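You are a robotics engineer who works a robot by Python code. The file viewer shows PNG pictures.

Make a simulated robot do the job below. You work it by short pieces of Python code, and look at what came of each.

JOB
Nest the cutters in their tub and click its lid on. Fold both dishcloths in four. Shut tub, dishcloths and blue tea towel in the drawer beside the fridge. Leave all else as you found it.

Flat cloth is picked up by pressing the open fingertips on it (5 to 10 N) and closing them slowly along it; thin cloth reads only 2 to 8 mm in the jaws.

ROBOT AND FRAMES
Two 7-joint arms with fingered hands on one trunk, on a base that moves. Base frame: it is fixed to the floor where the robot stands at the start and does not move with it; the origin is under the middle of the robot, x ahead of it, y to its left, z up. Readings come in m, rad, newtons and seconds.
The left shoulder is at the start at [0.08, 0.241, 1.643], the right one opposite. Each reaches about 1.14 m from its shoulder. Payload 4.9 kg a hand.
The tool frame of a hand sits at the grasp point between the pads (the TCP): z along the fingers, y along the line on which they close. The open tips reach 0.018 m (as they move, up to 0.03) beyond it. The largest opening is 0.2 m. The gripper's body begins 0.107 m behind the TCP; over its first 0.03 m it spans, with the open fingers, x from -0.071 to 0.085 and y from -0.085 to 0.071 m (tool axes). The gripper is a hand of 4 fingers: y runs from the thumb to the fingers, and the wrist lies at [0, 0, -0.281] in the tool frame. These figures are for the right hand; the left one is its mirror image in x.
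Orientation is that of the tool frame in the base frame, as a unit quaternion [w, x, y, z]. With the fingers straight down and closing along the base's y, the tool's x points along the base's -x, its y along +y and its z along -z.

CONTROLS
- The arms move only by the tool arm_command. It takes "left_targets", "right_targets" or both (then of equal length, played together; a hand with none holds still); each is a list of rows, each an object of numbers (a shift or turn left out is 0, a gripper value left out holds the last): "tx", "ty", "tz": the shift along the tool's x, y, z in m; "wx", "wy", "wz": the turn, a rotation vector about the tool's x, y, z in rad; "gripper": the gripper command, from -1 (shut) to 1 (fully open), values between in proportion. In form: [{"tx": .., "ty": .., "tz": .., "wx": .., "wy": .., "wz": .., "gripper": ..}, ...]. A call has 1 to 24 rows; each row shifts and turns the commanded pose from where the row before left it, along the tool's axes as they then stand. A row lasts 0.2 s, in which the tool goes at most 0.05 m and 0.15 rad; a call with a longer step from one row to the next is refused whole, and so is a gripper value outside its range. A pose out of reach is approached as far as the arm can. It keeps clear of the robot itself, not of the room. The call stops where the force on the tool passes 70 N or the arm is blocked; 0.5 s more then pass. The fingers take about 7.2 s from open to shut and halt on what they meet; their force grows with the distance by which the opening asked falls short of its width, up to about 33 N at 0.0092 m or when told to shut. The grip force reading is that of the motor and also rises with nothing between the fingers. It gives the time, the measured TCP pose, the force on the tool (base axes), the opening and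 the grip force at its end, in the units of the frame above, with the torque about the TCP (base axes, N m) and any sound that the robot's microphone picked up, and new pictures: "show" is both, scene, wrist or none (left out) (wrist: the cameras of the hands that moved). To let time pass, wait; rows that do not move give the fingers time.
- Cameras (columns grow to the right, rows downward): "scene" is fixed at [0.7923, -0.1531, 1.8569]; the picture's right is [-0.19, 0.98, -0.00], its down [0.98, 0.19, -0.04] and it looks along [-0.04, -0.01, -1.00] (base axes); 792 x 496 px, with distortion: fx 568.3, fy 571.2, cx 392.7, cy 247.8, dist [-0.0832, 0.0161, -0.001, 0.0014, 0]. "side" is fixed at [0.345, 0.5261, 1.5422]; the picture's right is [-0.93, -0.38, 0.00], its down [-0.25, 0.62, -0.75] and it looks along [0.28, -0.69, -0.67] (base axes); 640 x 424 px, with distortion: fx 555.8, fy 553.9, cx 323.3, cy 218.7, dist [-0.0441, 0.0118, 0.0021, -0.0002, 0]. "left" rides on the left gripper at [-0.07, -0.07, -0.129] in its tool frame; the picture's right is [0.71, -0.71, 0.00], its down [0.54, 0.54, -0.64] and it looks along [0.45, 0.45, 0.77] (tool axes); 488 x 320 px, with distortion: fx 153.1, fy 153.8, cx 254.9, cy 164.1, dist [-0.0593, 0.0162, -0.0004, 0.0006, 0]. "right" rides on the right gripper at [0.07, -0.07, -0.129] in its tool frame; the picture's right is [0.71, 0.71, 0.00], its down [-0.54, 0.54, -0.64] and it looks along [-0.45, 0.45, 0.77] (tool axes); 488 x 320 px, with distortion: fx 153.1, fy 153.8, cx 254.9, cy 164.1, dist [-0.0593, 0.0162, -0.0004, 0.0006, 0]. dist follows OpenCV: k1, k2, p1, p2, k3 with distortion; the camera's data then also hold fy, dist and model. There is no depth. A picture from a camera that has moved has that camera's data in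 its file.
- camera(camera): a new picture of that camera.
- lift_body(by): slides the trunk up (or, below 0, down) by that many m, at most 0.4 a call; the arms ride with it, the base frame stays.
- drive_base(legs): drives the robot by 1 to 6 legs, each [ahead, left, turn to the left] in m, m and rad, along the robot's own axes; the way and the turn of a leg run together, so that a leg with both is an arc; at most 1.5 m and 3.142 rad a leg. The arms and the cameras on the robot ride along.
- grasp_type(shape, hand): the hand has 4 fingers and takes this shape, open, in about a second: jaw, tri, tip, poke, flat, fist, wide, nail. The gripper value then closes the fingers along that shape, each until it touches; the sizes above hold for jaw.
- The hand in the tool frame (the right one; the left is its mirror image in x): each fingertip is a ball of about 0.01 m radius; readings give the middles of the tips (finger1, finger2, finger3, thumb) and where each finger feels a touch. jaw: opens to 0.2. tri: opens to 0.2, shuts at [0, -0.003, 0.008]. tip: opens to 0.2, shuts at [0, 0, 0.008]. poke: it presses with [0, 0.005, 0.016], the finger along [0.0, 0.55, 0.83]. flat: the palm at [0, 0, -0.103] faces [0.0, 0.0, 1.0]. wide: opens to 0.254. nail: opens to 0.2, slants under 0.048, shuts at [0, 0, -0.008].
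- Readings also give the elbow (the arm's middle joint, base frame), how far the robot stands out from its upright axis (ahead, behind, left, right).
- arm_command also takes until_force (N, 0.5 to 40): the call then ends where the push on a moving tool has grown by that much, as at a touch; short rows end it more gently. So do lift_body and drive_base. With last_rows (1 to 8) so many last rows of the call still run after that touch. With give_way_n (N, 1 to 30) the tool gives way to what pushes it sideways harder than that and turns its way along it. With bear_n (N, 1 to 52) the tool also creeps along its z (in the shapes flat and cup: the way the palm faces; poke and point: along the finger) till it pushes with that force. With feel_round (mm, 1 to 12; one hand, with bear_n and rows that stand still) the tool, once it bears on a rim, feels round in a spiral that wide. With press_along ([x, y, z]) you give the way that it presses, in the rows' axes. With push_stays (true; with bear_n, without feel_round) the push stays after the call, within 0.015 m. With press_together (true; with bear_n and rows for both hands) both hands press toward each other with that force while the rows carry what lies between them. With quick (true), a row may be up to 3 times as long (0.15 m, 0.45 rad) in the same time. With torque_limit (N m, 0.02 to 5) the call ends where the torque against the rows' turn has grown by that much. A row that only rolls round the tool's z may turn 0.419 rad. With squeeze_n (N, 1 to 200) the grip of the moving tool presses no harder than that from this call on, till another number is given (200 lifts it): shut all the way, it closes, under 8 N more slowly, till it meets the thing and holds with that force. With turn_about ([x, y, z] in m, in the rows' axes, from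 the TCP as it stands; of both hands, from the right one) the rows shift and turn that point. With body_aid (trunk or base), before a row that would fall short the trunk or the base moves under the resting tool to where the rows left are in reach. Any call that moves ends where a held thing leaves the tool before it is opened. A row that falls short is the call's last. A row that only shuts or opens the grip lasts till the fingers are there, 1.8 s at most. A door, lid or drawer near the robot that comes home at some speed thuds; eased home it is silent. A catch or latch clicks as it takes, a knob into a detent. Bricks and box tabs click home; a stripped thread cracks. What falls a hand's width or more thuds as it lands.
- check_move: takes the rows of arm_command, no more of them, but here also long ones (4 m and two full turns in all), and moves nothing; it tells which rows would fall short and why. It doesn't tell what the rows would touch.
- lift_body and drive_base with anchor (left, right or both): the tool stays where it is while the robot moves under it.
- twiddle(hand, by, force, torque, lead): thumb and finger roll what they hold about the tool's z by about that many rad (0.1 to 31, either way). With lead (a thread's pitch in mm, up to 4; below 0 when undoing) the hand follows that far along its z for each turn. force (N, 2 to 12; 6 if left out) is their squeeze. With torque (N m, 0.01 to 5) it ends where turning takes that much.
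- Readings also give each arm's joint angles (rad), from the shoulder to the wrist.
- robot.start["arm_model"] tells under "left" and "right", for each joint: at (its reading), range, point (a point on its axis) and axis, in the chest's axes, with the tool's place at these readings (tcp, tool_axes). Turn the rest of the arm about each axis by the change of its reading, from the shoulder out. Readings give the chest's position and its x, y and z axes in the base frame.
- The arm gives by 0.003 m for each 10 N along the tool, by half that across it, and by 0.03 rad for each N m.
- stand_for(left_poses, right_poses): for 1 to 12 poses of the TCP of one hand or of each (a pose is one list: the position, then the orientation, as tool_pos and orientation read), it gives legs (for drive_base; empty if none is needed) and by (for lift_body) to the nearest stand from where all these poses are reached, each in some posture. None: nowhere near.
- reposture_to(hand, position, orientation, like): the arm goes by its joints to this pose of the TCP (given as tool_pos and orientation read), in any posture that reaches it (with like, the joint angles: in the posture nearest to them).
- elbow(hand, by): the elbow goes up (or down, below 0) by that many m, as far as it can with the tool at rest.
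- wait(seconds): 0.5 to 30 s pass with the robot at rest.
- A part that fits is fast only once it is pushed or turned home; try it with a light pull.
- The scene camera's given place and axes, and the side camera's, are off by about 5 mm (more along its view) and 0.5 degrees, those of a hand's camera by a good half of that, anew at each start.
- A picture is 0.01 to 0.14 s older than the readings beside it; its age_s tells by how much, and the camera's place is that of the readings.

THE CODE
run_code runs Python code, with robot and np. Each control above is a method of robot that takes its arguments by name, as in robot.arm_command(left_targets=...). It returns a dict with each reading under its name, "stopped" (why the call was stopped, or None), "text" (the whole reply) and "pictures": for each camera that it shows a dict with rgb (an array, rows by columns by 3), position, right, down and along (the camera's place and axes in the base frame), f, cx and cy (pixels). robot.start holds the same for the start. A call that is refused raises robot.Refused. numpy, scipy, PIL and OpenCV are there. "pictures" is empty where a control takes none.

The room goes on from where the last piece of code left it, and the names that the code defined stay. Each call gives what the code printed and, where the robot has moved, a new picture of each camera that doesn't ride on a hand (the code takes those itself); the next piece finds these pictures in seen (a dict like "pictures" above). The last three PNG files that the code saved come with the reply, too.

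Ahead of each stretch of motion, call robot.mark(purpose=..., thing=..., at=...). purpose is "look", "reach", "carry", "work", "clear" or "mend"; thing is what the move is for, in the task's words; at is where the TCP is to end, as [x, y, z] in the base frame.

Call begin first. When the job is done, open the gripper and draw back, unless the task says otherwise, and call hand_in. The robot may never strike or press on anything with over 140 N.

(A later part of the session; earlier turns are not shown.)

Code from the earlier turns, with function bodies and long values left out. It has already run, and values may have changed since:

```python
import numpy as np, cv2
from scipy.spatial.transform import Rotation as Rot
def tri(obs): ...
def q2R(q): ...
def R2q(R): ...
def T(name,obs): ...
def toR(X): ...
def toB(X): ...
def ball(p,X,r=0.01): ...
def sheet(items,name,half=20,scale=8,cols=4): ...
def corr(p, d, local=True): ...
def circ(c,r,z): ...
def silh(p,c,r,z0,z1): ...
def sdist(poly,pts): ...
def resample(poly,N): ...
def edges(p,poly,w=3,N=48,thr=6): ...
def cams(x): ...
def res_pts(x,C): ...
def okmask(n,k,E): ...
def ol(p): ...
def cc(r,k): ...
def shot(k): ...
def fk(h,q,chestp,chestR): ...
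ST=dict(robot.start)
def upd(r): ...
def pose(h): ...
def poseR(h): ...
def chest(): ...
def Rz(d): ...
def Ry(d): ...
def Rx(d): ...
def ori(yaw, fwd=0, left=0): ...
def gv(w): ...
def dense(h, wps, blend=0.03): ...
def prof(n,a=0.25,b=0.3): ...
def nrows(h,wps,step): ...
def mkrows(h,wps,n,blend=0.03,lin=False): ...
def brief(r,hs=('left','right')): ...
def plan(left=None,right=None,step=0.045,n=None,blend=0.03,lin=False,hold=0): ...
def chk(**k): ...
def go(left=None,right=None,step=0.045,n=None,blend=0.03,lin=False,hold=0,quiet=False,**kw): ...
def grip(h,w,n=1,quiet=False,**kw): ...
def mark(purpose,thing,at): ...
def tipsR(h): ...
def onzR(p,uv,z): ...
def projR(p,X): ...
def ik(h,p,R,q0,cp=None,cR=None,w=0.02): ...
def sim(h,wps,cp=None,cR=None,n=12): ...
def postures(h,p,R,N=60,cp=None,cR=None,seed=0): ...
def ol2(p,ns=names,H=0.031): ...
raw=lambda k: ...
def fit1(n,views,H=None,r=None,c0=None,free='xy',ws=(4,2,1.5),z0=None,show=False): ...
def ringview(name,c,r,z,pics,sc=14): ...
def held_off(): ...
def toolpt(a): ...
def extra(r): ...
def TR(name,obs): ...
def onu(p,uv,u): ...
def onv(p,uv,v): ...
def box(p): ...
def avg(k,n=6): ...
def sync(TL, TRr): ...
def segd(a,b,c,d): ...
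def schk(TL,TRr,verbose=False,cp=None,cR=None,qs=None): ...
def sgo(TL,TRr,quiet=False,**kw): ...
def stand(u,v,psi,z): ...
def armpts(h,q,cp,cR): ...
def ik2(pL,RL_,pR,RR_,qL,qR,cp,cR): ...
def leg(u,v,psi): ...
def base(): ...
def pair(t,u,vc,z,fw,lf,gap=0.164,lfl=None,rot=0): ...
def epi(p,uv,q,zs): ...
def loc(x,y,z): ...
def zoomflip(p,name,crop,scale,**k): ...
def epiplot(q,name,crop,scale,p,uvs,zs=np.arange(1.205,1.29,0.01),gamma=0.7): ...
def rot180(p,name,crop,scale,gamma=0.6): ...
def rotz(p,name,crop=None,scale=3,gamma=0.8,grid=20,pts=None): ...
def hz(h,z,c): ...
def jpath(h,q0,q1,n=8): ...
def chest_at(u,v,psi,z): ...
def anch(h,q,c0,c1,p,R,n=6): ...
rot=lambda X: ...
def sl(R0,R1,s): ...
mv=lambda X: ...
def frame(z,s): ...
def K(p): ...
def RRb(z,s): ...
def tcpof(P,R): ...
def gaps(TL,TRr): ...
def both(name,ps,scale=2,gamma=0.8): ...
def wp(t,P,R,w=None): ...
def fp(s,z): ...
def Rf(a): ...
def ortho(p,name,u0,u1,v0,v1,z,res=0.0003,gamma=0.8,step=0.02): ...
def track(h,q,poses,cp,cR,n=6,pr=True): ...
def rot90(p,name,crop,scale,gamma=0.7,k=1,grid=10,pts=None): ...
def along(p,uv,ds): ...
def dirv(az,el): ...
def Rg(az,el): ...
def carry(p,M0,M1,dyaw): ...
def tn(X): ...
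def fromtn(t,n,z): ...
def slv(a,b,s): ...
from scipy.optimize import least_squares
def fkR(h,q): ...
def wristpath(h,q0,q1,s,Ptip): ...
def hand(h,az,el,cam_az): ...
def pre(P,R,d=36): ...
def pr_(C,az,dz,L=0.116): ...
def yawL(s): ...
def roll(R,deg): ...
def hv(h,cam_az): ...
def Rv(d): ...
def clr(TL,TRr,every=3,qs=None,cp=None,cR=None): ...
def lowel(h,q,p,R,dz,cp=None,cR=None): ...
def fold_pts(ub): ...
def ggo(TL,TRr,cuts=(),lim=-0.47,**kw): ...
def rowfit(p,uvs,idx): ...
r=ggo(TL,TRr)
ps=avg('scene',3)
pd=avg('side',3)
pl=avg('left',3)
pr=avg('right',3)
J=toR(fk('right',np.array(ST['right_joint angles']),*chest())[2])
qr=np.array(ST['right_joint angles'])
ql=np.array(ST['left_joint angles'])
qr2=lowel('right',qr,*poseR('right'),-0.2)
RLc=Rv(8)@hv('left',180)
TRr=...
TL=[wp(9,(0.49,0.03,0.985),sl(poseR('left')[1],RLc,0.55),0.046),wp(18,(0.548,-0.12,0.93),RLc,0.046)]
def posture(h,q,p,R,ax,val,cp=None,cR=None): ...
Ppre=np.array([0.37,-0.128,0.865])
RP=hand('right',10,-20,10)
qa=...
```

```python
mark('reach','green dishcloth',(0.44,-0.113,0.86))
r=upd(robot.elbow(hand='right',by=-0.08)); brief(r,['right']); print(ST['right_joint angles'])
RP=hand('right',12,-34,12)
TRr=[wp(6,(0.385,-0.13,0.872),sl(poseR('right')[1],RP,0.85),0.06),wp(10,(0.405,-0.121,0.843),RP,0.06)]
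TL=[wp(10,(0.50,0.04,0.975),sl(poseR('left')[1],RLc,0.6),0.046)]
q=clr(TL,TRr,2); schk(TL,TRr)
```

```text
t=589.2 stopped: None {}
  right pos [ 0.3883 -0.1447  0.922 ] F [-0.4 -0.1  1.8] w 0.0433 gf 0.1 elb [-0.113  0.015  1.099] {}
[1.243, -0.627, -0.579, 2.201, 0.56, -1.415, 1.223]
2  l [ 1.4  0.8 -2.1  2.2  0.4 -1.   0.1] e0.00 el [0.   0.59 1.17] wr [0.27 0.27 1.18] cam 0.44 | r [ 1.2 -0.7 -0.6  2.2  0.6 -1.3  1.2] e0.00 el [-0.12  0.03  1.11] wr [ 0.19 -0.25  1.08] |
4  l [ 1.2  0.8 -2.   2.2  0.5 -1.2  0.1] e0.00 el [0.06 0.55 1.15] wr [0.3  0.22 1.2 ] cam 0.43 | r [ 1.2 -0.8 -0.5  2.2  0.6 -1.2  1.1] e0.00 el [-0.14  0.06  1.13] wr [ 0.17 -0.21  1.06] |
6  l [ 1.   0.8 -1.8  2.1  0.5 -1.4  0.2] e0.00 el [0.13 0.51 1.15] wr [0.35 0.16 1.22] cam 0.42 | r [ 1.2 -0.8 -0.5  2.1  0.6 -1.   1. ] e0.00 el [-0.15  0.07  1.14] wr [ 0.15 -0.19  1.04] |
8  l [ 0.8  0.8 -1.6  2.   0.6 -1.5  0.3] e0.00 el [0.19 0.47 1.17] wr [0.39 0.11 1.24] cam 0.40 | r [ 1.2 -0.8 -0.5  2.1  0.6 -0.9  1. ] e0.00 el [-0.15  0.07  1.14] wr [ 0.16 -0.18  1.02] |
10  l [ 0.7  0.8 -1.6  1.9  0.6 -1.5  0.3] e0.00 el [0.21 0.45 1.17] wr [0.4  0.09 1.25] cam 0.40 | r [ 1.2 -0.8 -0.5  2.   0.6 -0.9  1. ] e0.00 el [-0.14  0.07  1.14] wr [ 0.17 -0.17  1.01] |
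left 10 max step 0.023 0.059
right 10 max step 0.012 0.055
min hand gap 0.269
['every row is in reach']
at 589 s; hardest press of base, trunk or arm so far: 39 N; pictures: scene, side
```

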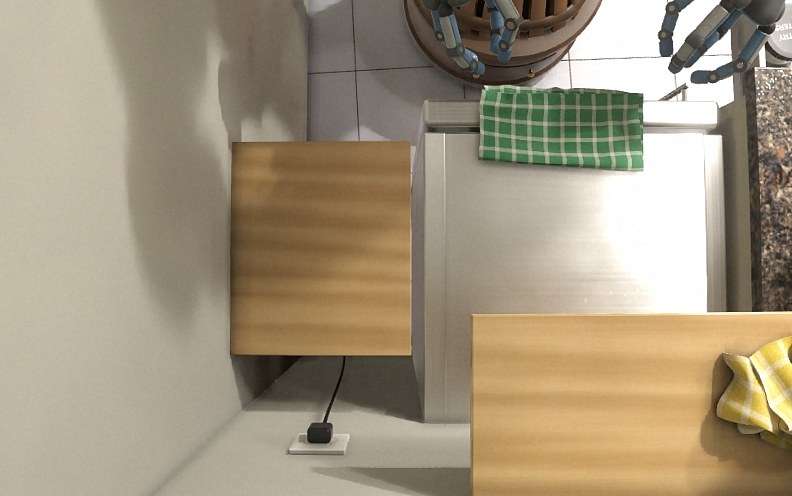

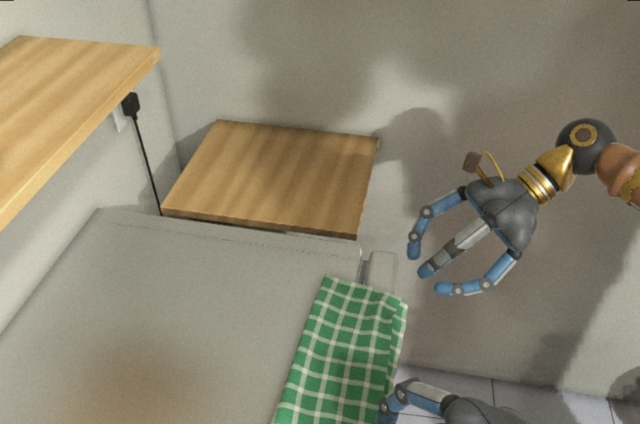

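```python
print(r['text'][:600]); print({k:v for k,v in robot.start.items() if k not in('pictures','arm_model','text')})
print(robot.start['text'][:3000])
rot90(pl,'a.png',(0,0,488,320),2.2,gamma=0.8,k=0,grid=40)
rot90(pr,'b.png',(0,0,488,320),2.2,gamma=0.8,k=0,grid=40)
```

```text
time_s: 589.2
left_tool_pos: [0.3709, 0.2483, 0.9662]
left_orientation: [0.279, 0.849, 0.374, 0.247]
left_contact_force: [1.1, 1.1, -0.4]
left_ft_torque: [0.16, -0.07, -0.23]
left_grip_width: 0.0437
left_gripper_force: 0.1
left_shape: jaw
left_fingertips: [[-0.0307, -0.0001, 0.0088], [0.0002, 0.0316, 0.0084], [0.0321, -0.0002, 0.0084], [0.0008, -0.0325, 0.0078]]
left_joint angles: [1.522, 0.883, -2.19, 2.258, 0.422, -0.902, 0.07]
left_elbow: [-0.134, 0.583, 1.179]
right_tool_pos: [0.4087, -0.0684, 0.922]
right_orientation: [-0.337, 0.89, -0.116, 0.286]
right_contact_force: [-0.4, -0.2, 1.8]
ri
{'stopped': None, 'time_s': 0.0, 'left_tool_pos': [0.6616, 0.1568, 1.09], 'left_orientation': [-0.001, 0.0, 1.0, 0.0], 'left_contact_force': [0.0, 0.0, 0.0], 'left_ft_torque': [0.0, 0.0, 0.0], 'left_grip_width': 0.1999, 'left_gripper_force': 0.0, 'left_shape': 'jaw', 'left_fingertips': [[-0.1099, 0.0004, 0.0079], [-0.0004, 0.1096, 0.0083], [0.109, -0.0004, 0.0085], [-0.0009, -0.1099, 0.008]], 'left_joint angles': [-1.031, 0.82, 1.456, 1.658, -0.822, -1.714, 1.047], 'left_elbow': [0.285, -0.021, 1.341], 'right_tool_pos': [0.4853, -0.3311, 1.0091], 'right_orientation': [-0.001, 0.001, 1.0, 0.0], 'right_contact_force': [0.0, 0.0, 0.0], 'right_ft_torque': [0.0, 0.0, 0.0], 'right_grip_width': 0.1999, 'right_gripper_force': 0.1, 'right_shape': 'jaw', 'right_fingertips': [[0.1098, 0.0004, 0.0082], [0.0003, 0.1088, 0.0084], [-0.1087, -0.0002, 0.0078], [0.0003, -0.1097, 0.0091]], 'right_joint angles': [-1.508, -0.635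, 1.201, 1.984, 0.59, -1.698, -1.098], 'right_elbow': [0.103, -0.496, 1.274], 'trunk travel left (down, up)': [-0.661, 0.179], 'robot x, y, heading': [0.0049, -0.0008, -0.002], 'stands out': [0.78, 0.3, 0.35, 0.59], 'chest position': [0.0056, -0.0032, 1.6427], 'chest axes': [[1.0, 0.0, -0.0034], [0.0, 1.0, 0.0019], [0.0034, -0.0019, 1.0]]}
time_s: 0.0
left_tool_pos: [0.6616, 0.1568, 1.09]
left_orientation: [-0.001, 0.0, 1.0, 0.0]
left_contact_force: [0.0, 0.0, 0.0]
left_ft_torque: [0.0, 0.0, 0.0]
left_grip_width: 0.1999
left_gripper_force: 0.0
left_shape: jaw
left_fingertips: [[-0.1099, 0.0004, 0.0079], [-0.0004, 0.1096, 0.0083], [0.109, -0.0004, 0.0085], [-0.0009, -0.1099, 0.008]]
left_joint angles: [-1.031, 0.82, 1.456, 1.658, -0.822, -1.714, 1.047]
left_elbow: [0.285, -0.021, 1.341]
right_tool_pos: [0.4853, -0.3311, 1.0091]
right_orientation: [-0.001, 0.001, 1.0, 0.0]
right_contact_force: [0.0, 0.0, 0.0]
right_ft_torque: [0.0, 0.0, 0.0]
right_grip_width: 0.1999
right_gripper_force: 0.1
right_shape: jaw
right_fingertips: [[0.1098, 0.0004, 0.0082], [0.0003, 0.1088, 0.0084], [-0.1087, -0.0002, 0.0078], [0.0003, -0.1097, 0.0091]]
right_joint angles: [-1.508, -0.635, 1.201, 1.984, 0.59, -1.698, -1.098]
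right_elbow: [0.103, -0.496, 1.274]
trunk travel left (down, up): [-0.661, 0.179]
robot x, y, heading: [0.0049, -0.0008, -0.002]
stands out: [0.78, 0.3, 0.35, 0.59]
chest position: [0.0056, -0.0032, 1.6427]
chest axes: [[1.0, 0.0, -0.0034], [0.0, 1.0, 0.0019], [0.0034, -0.0019, 1.0]]
at 589 s; hardest press of base, trunk or arm so far: 39 N; pictures: a.png, b.png
```

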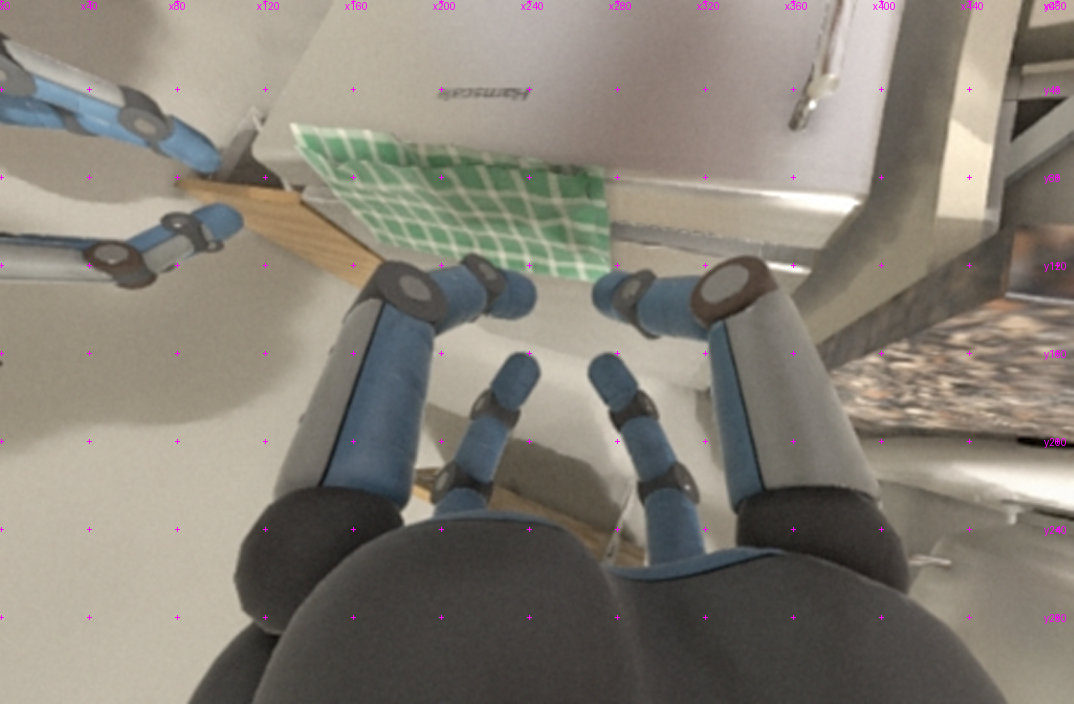

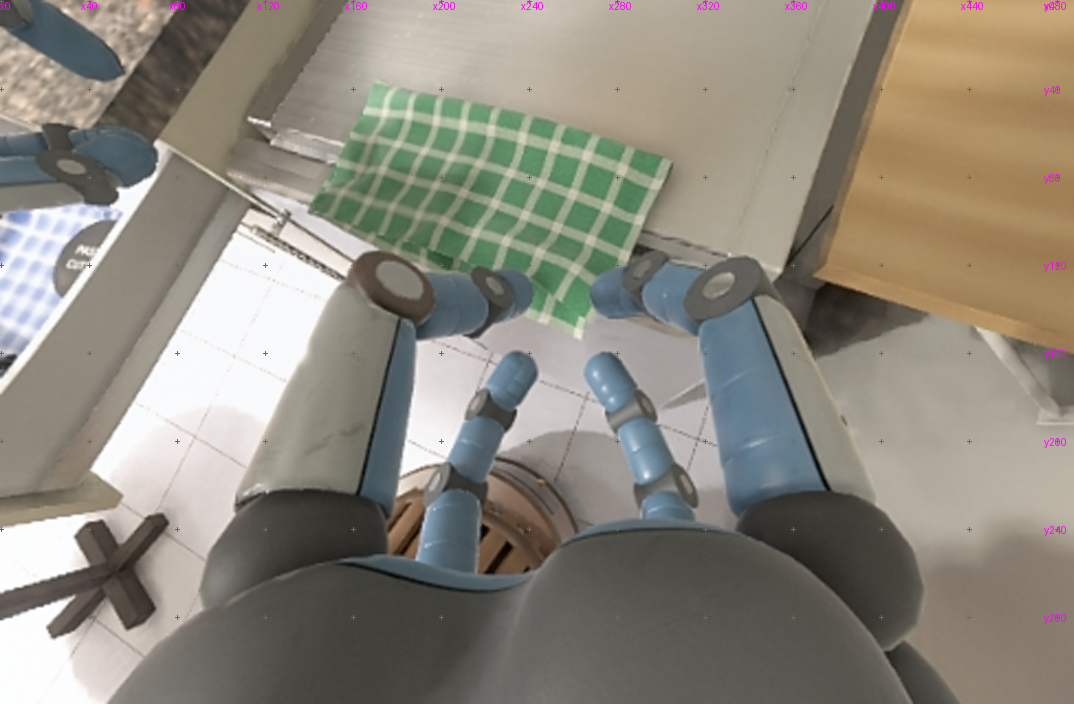

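```python
print(r['text'][600:])
for nm,row in dict(fwd=dict(tz=0.03),back=dict(tz=-0.03),rp=dict(wz=0.3),rm=dict(wz=-0.3),wx=dict(wx=0.2),mwx=dict(wx=-0.2),wy=dict(wy=0.2),mwy=dict(wy=-0.2)).items():
    print(nm,[l for l in robot.check_move(right_targets=[row])['text'].split('\n') if 'fingertips' not in l])
```

```text
ght_ft_torque: [-0.1, 0.03, -0.03]
right_grip_width: 0.0433
right_gripper_force: 0.1
right_shape: jaw
right_fingertips: [[0.0323, 0.0, 0.0074], [0.0004, 0.0313, 0.0081], [-0.0311, -0.0003, 0.0074], [0.0006, -0.0323, 0.008]]
right_joint angles: [1.243, -0.627, -0.579, 2.201, 0.56, -1.415, 1.223]
right_elbow: [-0.114, -0.007, 1.099]
right hand out of reach, approached as far as the arm can: row 1
trunk travel left (down, up): [-0.499, 0.341]
robot x, y, heading: [-0.141, -0.0034, 0.208]
stands out: [0.6, 0.3, 0.66, 0.36]
chest position: [-0.1391, 0.0017, 1.4812]
chest axes: [[0.9777, 0.2098, -0.002], [-0.2098, 0.9777, -0.0016], [0.0016, 0.002, 1.0]]
hardest press of base, trunk or arm so far: 39 N
stops so far: 1
fwd ['every row is in reach']
back ['every row is in reach']
rp ['every row is in reach']
rm ['every row is in reach']
wx ['every row is in reach']
mwx ['every row is in reach']
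wy ['every row is in reach']
mwy ['every row is in reach']
at 589 s; hardest press of base, trunk or arm so far: 39 N; pictures: scene, side
```

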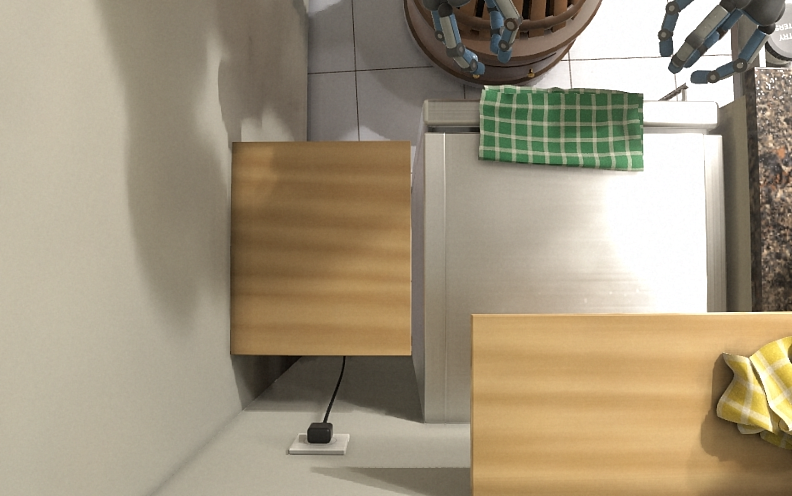

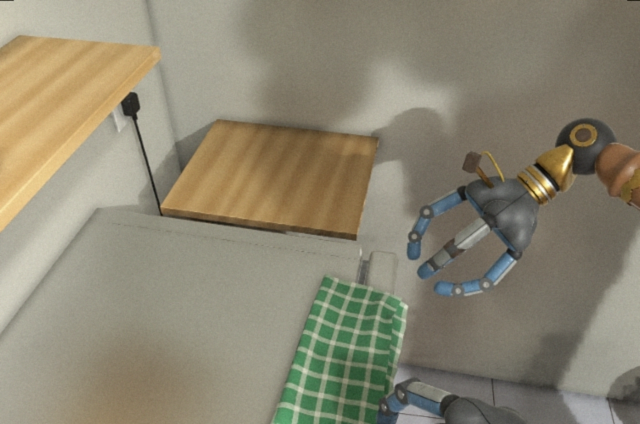

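```python
qr=np.array(ST['right_joint angles'])
Ppre=np.array([0.375,-0.126,0.875])
RP=hand('right',12,-36,12)
qa=ik('right',tcpof(Ppre,RP),RP,qr2,*chest())[0]
sol={}
for val in (-0.17,-0.22,-0.27,-0.32,-0.37):
    qa=posture('right',qa,tcpof(Ppre,RP),RP,1,val); sol[val]=qa; print(val,qa.round(2),toR(fk('right',qa,*chest())[2])[3])
    if val in(-0.22,-0.32):
        for s in np.linspace(0,1,6):
            p,R,J=fkR('right',qr+(qa-qr)*s); print('     ',p.round(3),R[:,2].round(2))
# how the elbow would go on from there
cp,cR=chest()
for val in (-0.22,-0.32):
    print(val)
    track('right',sol[val],[(tcpof(Ppre,RP),RP),(np.array([0.44,-0.112,0.87]),RP),(np.array([0.44,-0.08,1.0]),hand('right',10,-50,50)),(np.array([0.46,-0.04,1.17]),hand('right',30,-60,120)),(np.array([0.46,-0.04,1.17]),hand('right',54,-60,144))],cp,cR)
```

```text
-0.17 [ 0.17 -0.59 -0.16  2.15  0.22 -0.66  1.98] [-0.2686 -0.17    1.088 ]
-0.22 [-0.04 -0.58 -0.05  2.15  0.11 -0.64  2.18] [-0.2664 -0.22    1.0852]
      [ 0.384 -0.143  0.924] [ 0.68  0.41 -0.61]
      [ 0.361 -0.134  0.887] [ 0.64  0.34 -0.69]
      [ 0.345 -0.135  0.864] [ 0.63  0.26 -0.73]
      [ 0.341 -0.14   0.855] [ 0.66  0.2  -0.72]
      [ 0.349 -0.14   0.861] [ 0.72  0.16 -0.68]
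      [ 0.366 -0.128  0.881] [ 0.79  0.17 -0.59]
-0.27 [-0.26 -0.58  0.05  2.15 -0.   -0.63  2.4 ] [-0.2578 -0.27    1.0854]
-0.32 [-0.48 -0.59  0.16  2.15 -0.12 -0.64  2.62] [-0.2423 -0.32    1.0888]
      [ 0.384 -0.143  0.924] [ 0.68  0.41 -0.61]
      [ 0.339 -0.129  0.869] [ 0.59  0.34 -0.73]
      [ 0.309 -0.138  0.836] [ 0.56  0.23 -0.8 ]
      [ 0.306 -0.153  0.828] [ 0.59  0.14 -0.79]
      [ 0.329 -0.156  0.844] [ 0.69  0.1  -0.72]
      [ 0.366 -0.128  0.881] [ 0.79  0.17 -0.59]
-0.37 [-0.71 -0.62  0.27  2.15 -0.24 -0.67  2.85] [-0.2187 -0.37    1.0959]
-0.22
   right [ 0.37 -0.13  0.88] [-0.04 -0.58 -0.05  2.15  0.11 -0.64  2.18] err 0.000 el [-0.27 -0.22  1.09]
   right [ 0.44 -0.11  0.87] [-0.02 -0.4  -0.09  2.02  0.08 -0.69  2.22] err 0.000 el [-0.19 -0.21  1.05]
   right [ 0.44 -0.08  1.  ] [-0.21 -0.18 -0.06  2.3  -0.08 -1.42  1.62] err 0.000 el [-0.1  -0.22  1.04]
   right [ 0.46 -0.04  1.17] [ 0.61  0.49 -0.97  2.34  0.5  -2.01  1.05] err 0.002 el [ 0.15 -0.31  1.1 ]
   right [ 0.46 -0.04  1.17] [ 0.69  0.54 -0.94  2.26  0.8  -1.94  0.69] err 0.000 el [ 0.16 -0.34  1.11]
-0.32
   right [ 0.37 -0.13  0.88] [-0.48 -0.59  0.16  2.15 -0.12 -0.64  2.62] err 0.000 el [-0.24 -0.32  1.09]
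   right [ 0.44 -0.11  0.87] [-0.53 -0.42  0.24  2.02 -0.07 -0.69  2.56] err 0.000 el [-0.17 -0.29  1.06]
   right [ 0.44 -0.08  1.  ] [-0.76 -0.2   0.43  2.3  -0.05 -1.43  1.73] err 0.000 el [-0.08 -0.26  1.04]
   right [ 0.46 -0.04  1.17] [ 0.61  0.49 -0.97  2.34  0.5  -2.01  1.05] err 0.007 el [ 0.15 -0.31  1.1 ]
   right [ 0.46 -0.04  1.17] [ 0.69  0.54 -0.94  2.26  0.8  -1.94  0.69] err 0.000 el [ 0.16 -0.34  1.11]
at 589 s; hardest press of base, trunk or arm so far: 39 N; pictures: none, as the robot has not moved
```

```python
def toBR(R): return np.array([toB(R[:,i]) for i in range(3)]).T
def quatB(R):
    x,y,z,w=Rot.from_matrix(toBR(R)).as_quat(); return [float(w),float(x),float(y),float(z)]
print(quatB(poseR('right')[1]),ST['right_orientation'],toB(poseR('right')[0]),ST['right_tool_pos'])
mark('reach','green dishcloth',tcpof(Ppre,RP))
try:
    r=upd(robot.reposture_to(hand='right',position=[float(x) for x in toB(tcpof(Ppre,RP))],orientation=quatB(RP),like=[float(x) for x in sol[-0.22]])); brief(r,['right']); print(ST['right_joint angles'])
except robot.Refused as e: print('refused',e)
```

```text
[-0.33684491861424937, 0.8895904378833291, -0.1159466188701867, 0.2858683879040811] [-0.337, 0.89, -0.116, 0.286] [ 0.4087 -0.0684  0.922 ] [0.4087, -0.0684, 0.922]
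t=595.9 stopped: None {}
  right pos [ 0.366  -0.1278  0.8814] F [-0.8 -0.1 -0.5] w 0.0433 gf 0.1 elb [-0.268 -0.212  1.087] {}
[0.012, -0.588, -0.087, 2.164, 0.133, -0.649, 2.133]
at 596 s; hardest press of base, trunk or arm so far: 39 N; pictures: scene, side
```

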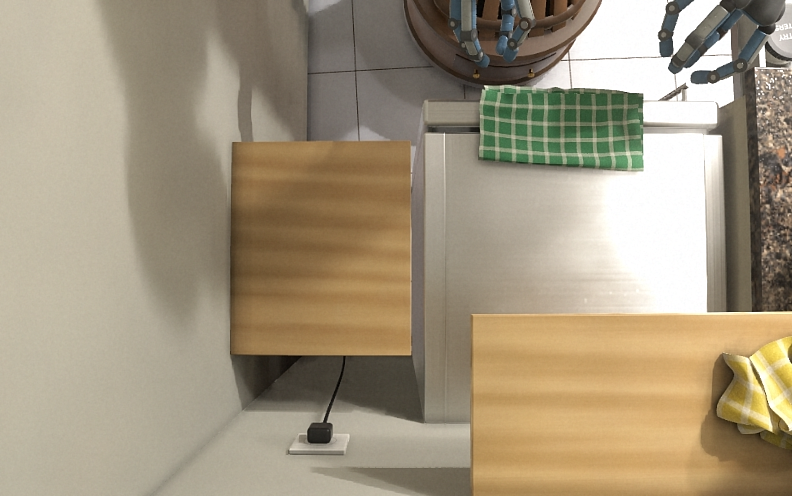

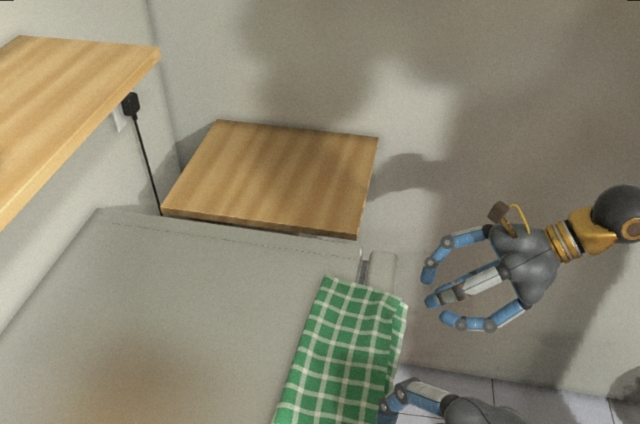

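```python
TRr=[wp(5,(0.39,-0.122,0.846),RP,0.068),wp(9,(0.427,-0.116,0.841),RP,0.068),wp(13,(0.451,-0.111,0.852),RP,0.068)]
q=clr(None,TRr,13); schk(None,TRr)
mark('reach','green dishcloth',tcpof((0.451,-0.111,0.852),RP))
r=ggo(None,TRr)
print(tipsR('right'))
ps=avg('scene',3); pd=avg('side',3); pl=avg('left',3); pr=avg('right',3)
rot90(pd,'b.png',(340,240,470,370),7,gamma=0.8,k=0,grid=10)
rot90(pl,'a.png',(90,20,210,110),8,gamma=0.8,k=0,grid=10)
rot90(pr,'c.png',(170,80,340,220),6,gamma=0.8,k=0,grid=10)
```

```text
13  r [ 0.  -0.4 -0.1  2.   0.1 -0.7  2.2] e0.00 el [-0.19 -0.2   1.05] wr [ 0.22 -0.16  1.02] |
right 13 max step 0.011 0.002
['every row is in reach']
t=599.0 stopped: None {}
  right pos [ 0.4369 -0.1154  0.8579] F [-15.7  -1.7   1.3] w 0.0682 gf 0.0 elb [-0.196 -0.201  1.055] {'right_touch': [None, [-0.0009, 0.0468, 0.0207], None, None]}
[[ 0.4665 -0.141   0.8783]
 [ 0.4261 -0.1477  0.8227]
 [ 0.4183 -0.0872  0.8282]
 [ 0.4557 -0.0799  0.8776]]
at 599 s; hardest press of base, trunk or arm so far: 39 N; pictures: scene, side, b.png, a.png, c.png
```

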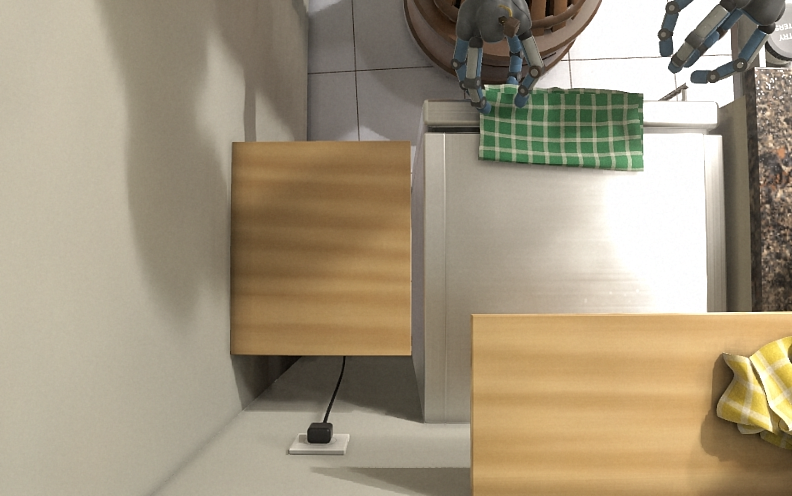

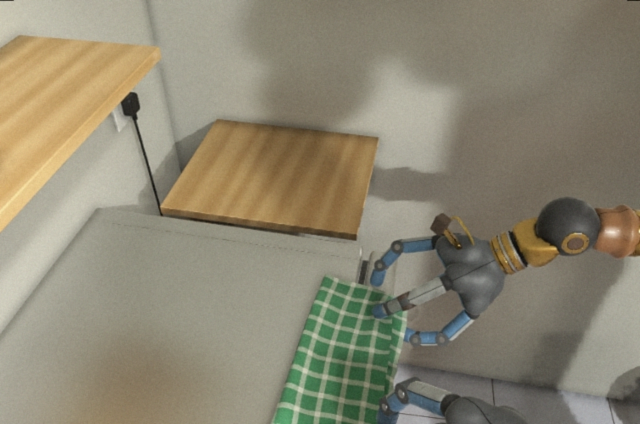

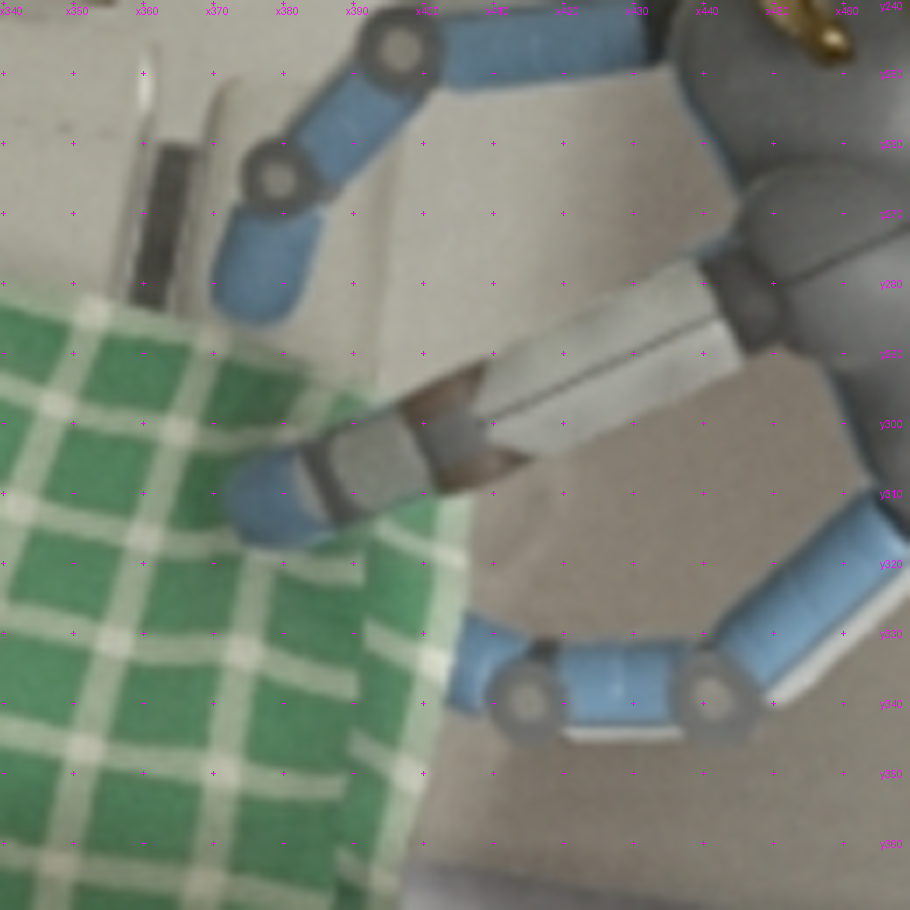

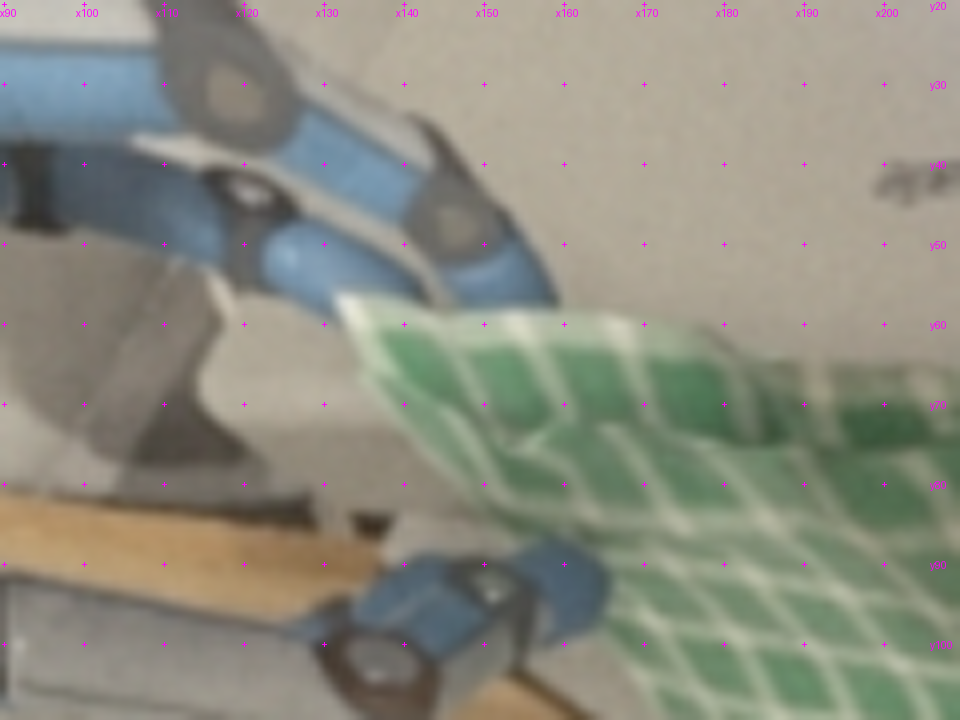

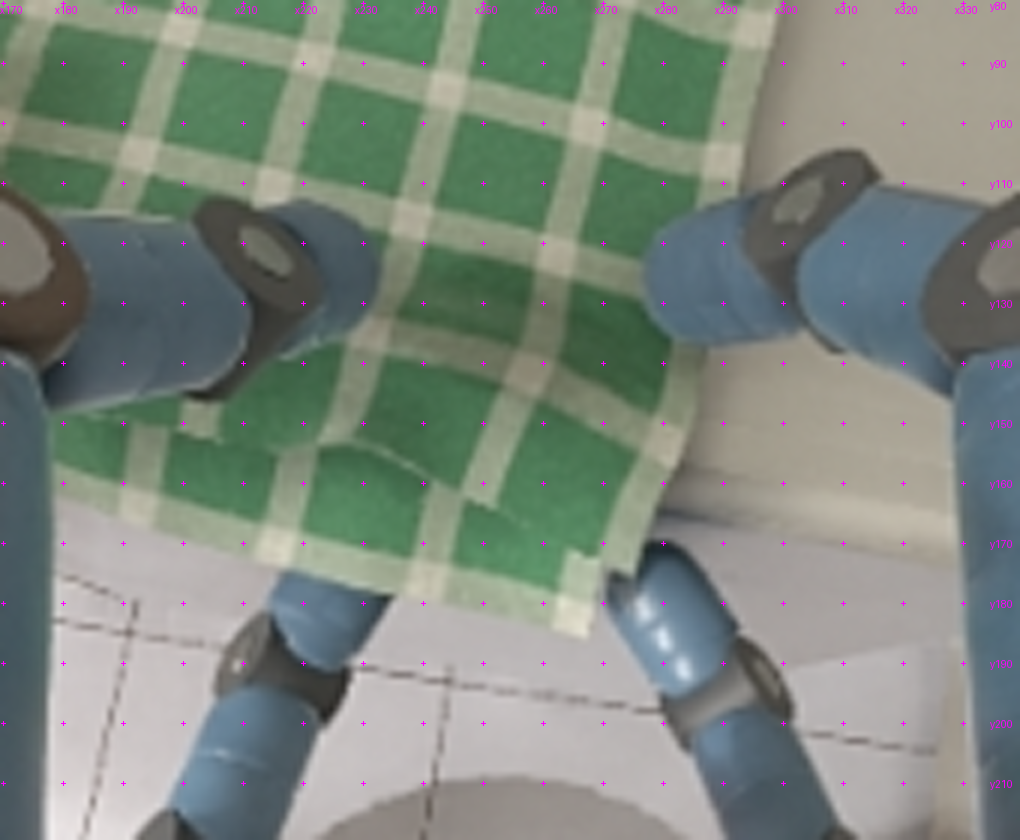

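```python
p,R=poseR('right'); print('touch',p+R@np.array(ST['right_touch'][1]) if 'right_touch' in ST and ST['right_touch'][1] else None)
def setcmd(h,P,R):
    ST[h+'_tool_pos']=[float(x) for x in toB(tcpof(P,R))]; ST[h+'_orientation']=quatB(R)
setcmd('right',(0.451,-0.111,0.852),RP)
TRr=[wp(2,(0.442,-0.105,0.850),RP,0.03),wp(7,(0.436,-0.107,0.853),RP,0.03),wp(11,(0.438,-0.108,0.866),RP,0.03),wp(15,(0.449,-0.108,0.8745),RP,0.03),wp(20,(0.463,-0.107,0.8755),RP,0.03)]
mark('reach','green dishcloth',tcpof((0.463,-0.107,0.8755),RP))
r=ggo(None,TRr)
print(tipsR('right'))
ps=avg('scene',3); pd=avg('side',3); pl=avg('left',3); pr=avg('right',3)
rot90(pd,'b.png',(320,240,450,370),7,gamma=0.8,k=0,grid=10)
rot90(pl,'a.png',(100,40,220,130),8,gamma=0.8,k=0,grid=10)
rot90(pr,'c.png',(170,80,340,220),6,gamma=0.8,k=0,grid=10)
```

```text
touch [ 0.4393 -0.1482  0.8186]
t=603.5 stopped: None {}
  right pos [ 0.455  -0.1096  0.8821] F [-1.5 -0.5  1.1] w 0.0298 gf 0.1 elb [-0.182 -0.2    1.051] {}
[[ 0.474  -0.1232  0.8913]
 [ 0.4547 -0.1275  0.8633]
 [ 0.4482 -0.0935  0.8637]
 [ 0.4672 -0.0889  0.8918]]
at 603 s; hardest press of base, trunk or arm so far: 39 N; pictures: scene, side, b.png, a.png, c.png
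```

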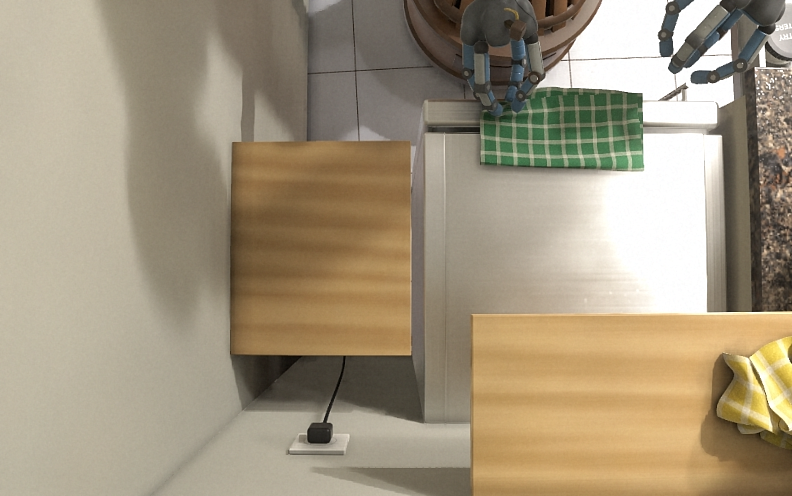

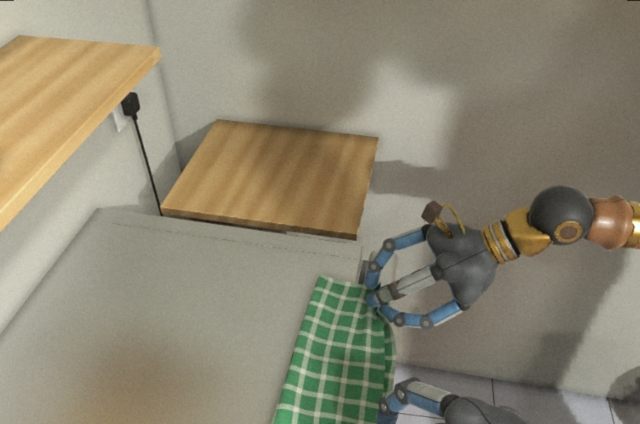

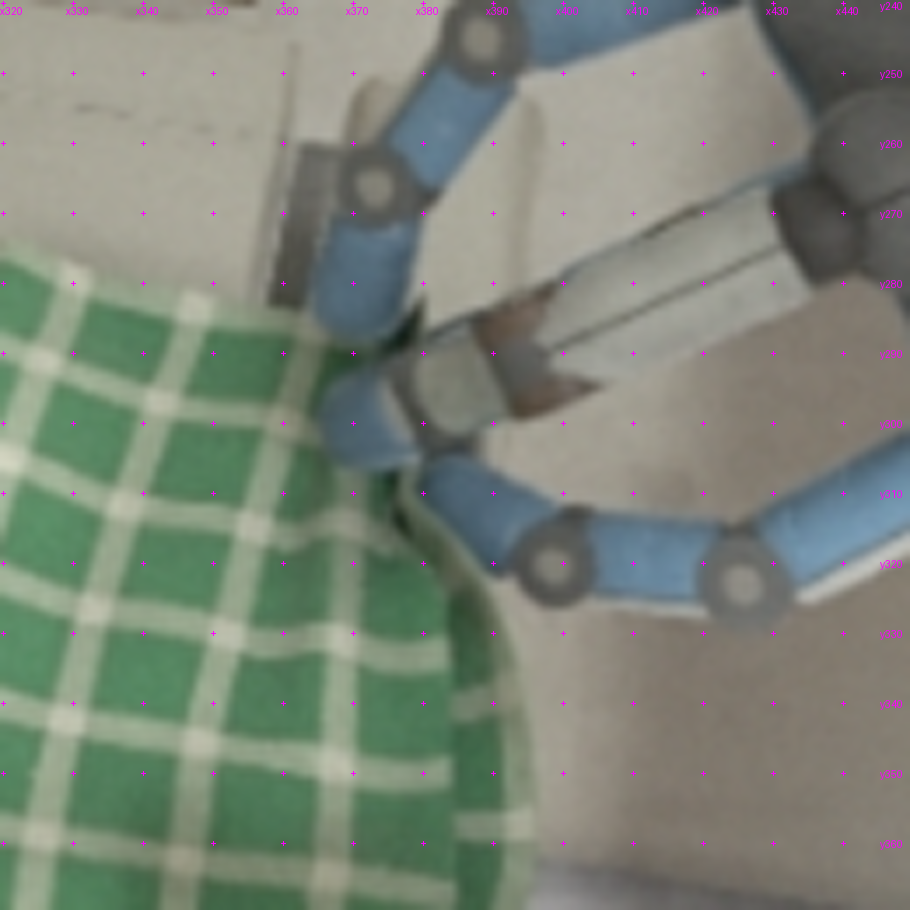

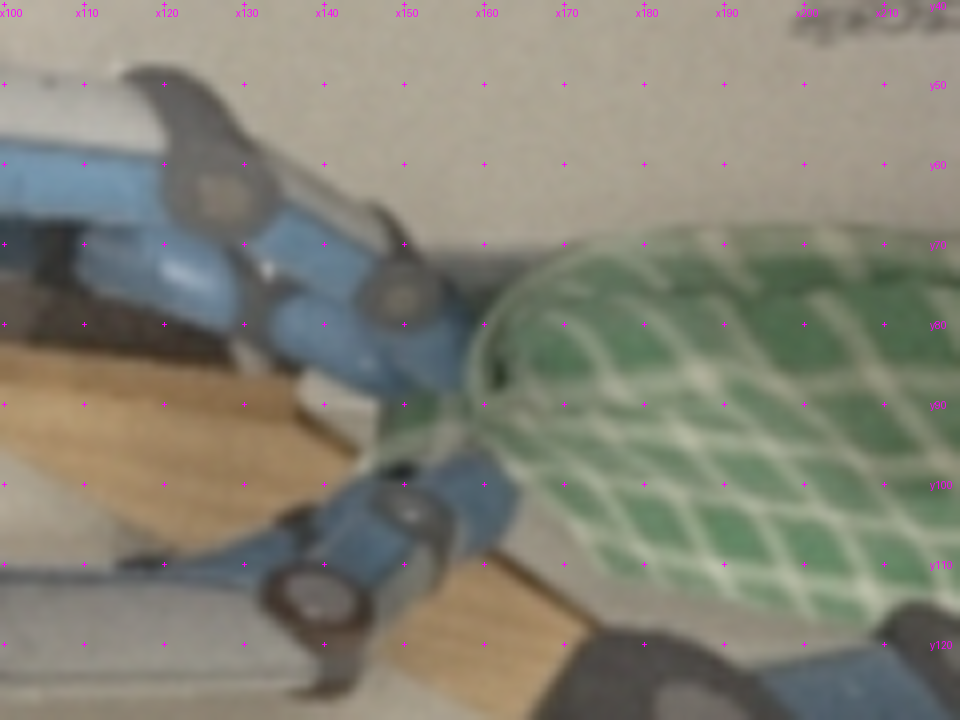

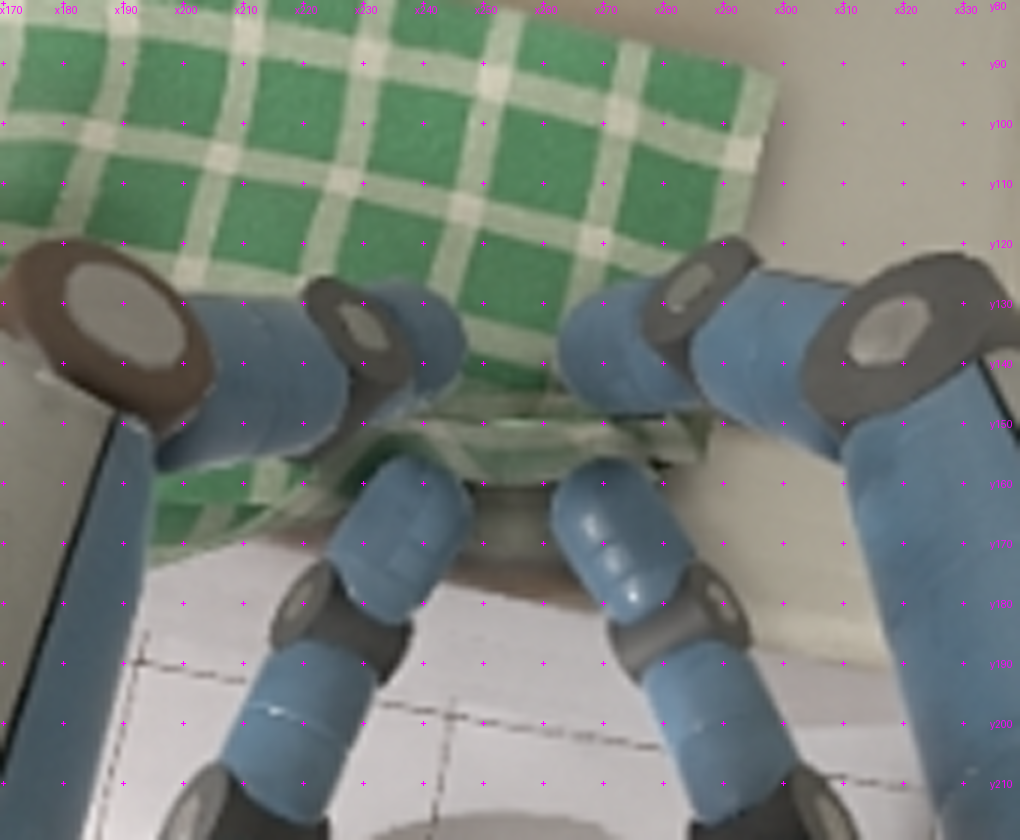

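```python
ps=avg('scene',6); pd=avg('side',6); pl=avg('left',6); pr=avg('right',8)
rot90(pr,'c.png',(205,120,305,180),11,gamma=0.7,k=0,grid=10)
rot90(ps,'a.png',(470,85,540,135),14,gamma=0.7,k=0,grid=10)
TR('A',[(pl,(144,98)),(pd,(380,282))]); print(projR(pr,TR('A',[(pl,(144,98)),(pd,(380,282))])))
C=tcpof((0.463,-0.107,0.8755),RP)+0.011*RP[:,2]; print('centre',projR(pr,C),projR(pl,C),projR(pd,C),projR(ps,C))
for s in (-0.01,-0.02): print(s,projR(pr,C+s*RP[:,2]),projR(pl,C+s*RP[:,2]),projR(ps,C+s*RP[:,2]))
TR('k8 c0',[(pd,(363.5,286)),(ps,(482.5,121))]); TR('k8 c2',[(pd,(356,314.5)),(ps,(515,123))]);TR('k9 c2',[(pd,(369,314.5)),(ps,(517,110))])
```

```text
A [ 0.4622 -0.125   0.8939] [array([-0.4, -0. ]), array([-0.4,  0.3])]
A [ 0.4622 -0.125   0.8939] [array([-0.4, -0. ]), array([-0.4,  0.3])]
[271.9165 150.7309]
centre [254.0329 152.3491] [153.3424  91.4841] [376.7148 298.7657] [503.9023 104.9393]
-0.01 [254.052  157.9086] [148.3015  91.2883] [503.5053  99.4994]
-0.02 [254.0735 164.0304] [143.0151  91.0829] [503.1025  94.0035]
k8 c0 [ 0.4876 -0.1424  0.8595] [array([ 0.1, -0. ]), array([0. , 0.1])]
k8 c2 [ 0.4907 -0.0842  0.8581] [array([ 0.1, -0. ]), array([0. , 0.1])]
k9 c2 [ 0.4702 -0.0819  0.8665] [array([ 0.5, -0.1]), array([0.1, 0.4])]
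at 603 s; hardest press of base, trunk or arm so far: 39 N; pictures: c.png, a.png
```

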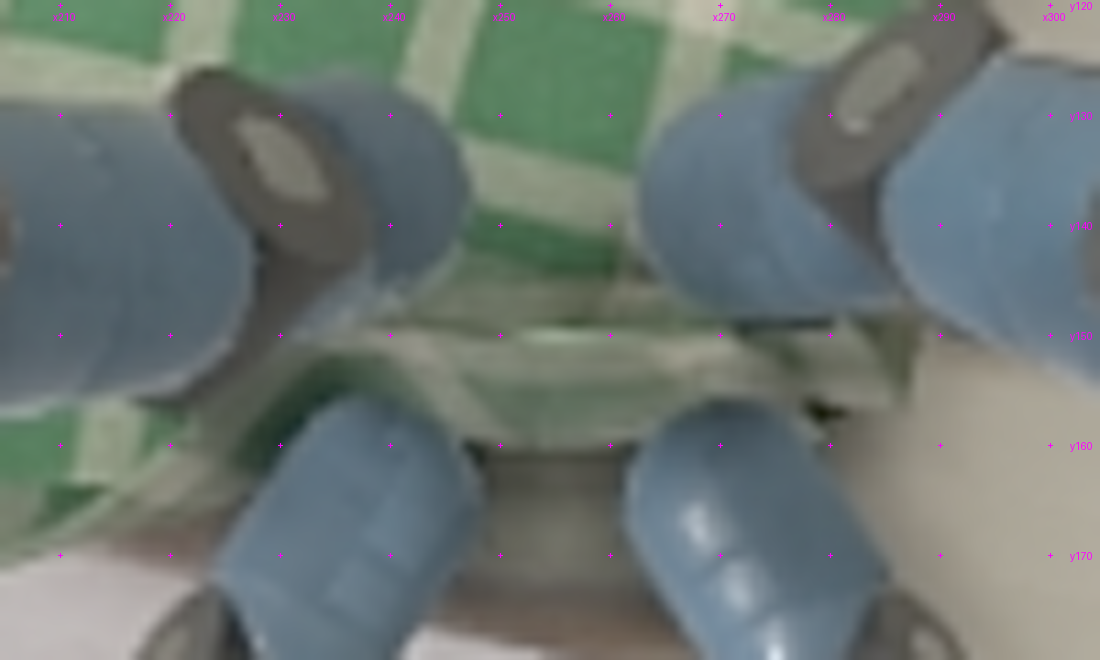

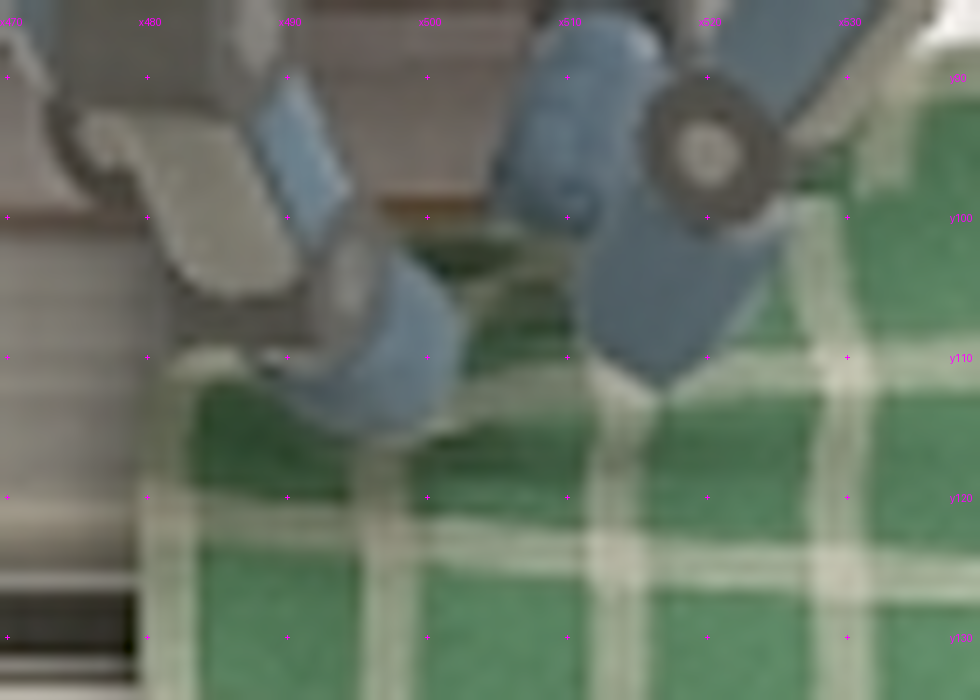

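```python
r=upd(robot.arm_command(right_targets=[dict(gripper=-1)],squeeze_n=22)); brief(r,['right']); print(tipsR('right').mean(0))
ps=avg('scene',4); pd=avg('side',4); pl=avg('left',4); pr=avg('right',4)
rot90(pd,'b.png',(290,250,430,370),7,gamma=0.8,k=0,grid=10)
rot90(pl,'a.png',(110,55,210,125),10,gamma=0.7,k=0,grid=10)
rot90(ps,'c.png',(465,80,565,180),9,gamma=0.8,k=0,grid=10)
```

```text
t=605.6 stopped: None {}
  right pos [ 0.4548 -0.1097  0.8825] F [-0.8 -0.6  1.4] w 0.0 gf 21.8 elb [-0.182 -0.2    1.051] {}
[ 0.4642 -0.1067  0.8753]
at 607 s; hardest press of base, trunk or arm so far: 39 N; pictures: scene, side, b.png, a.png, c.png
```

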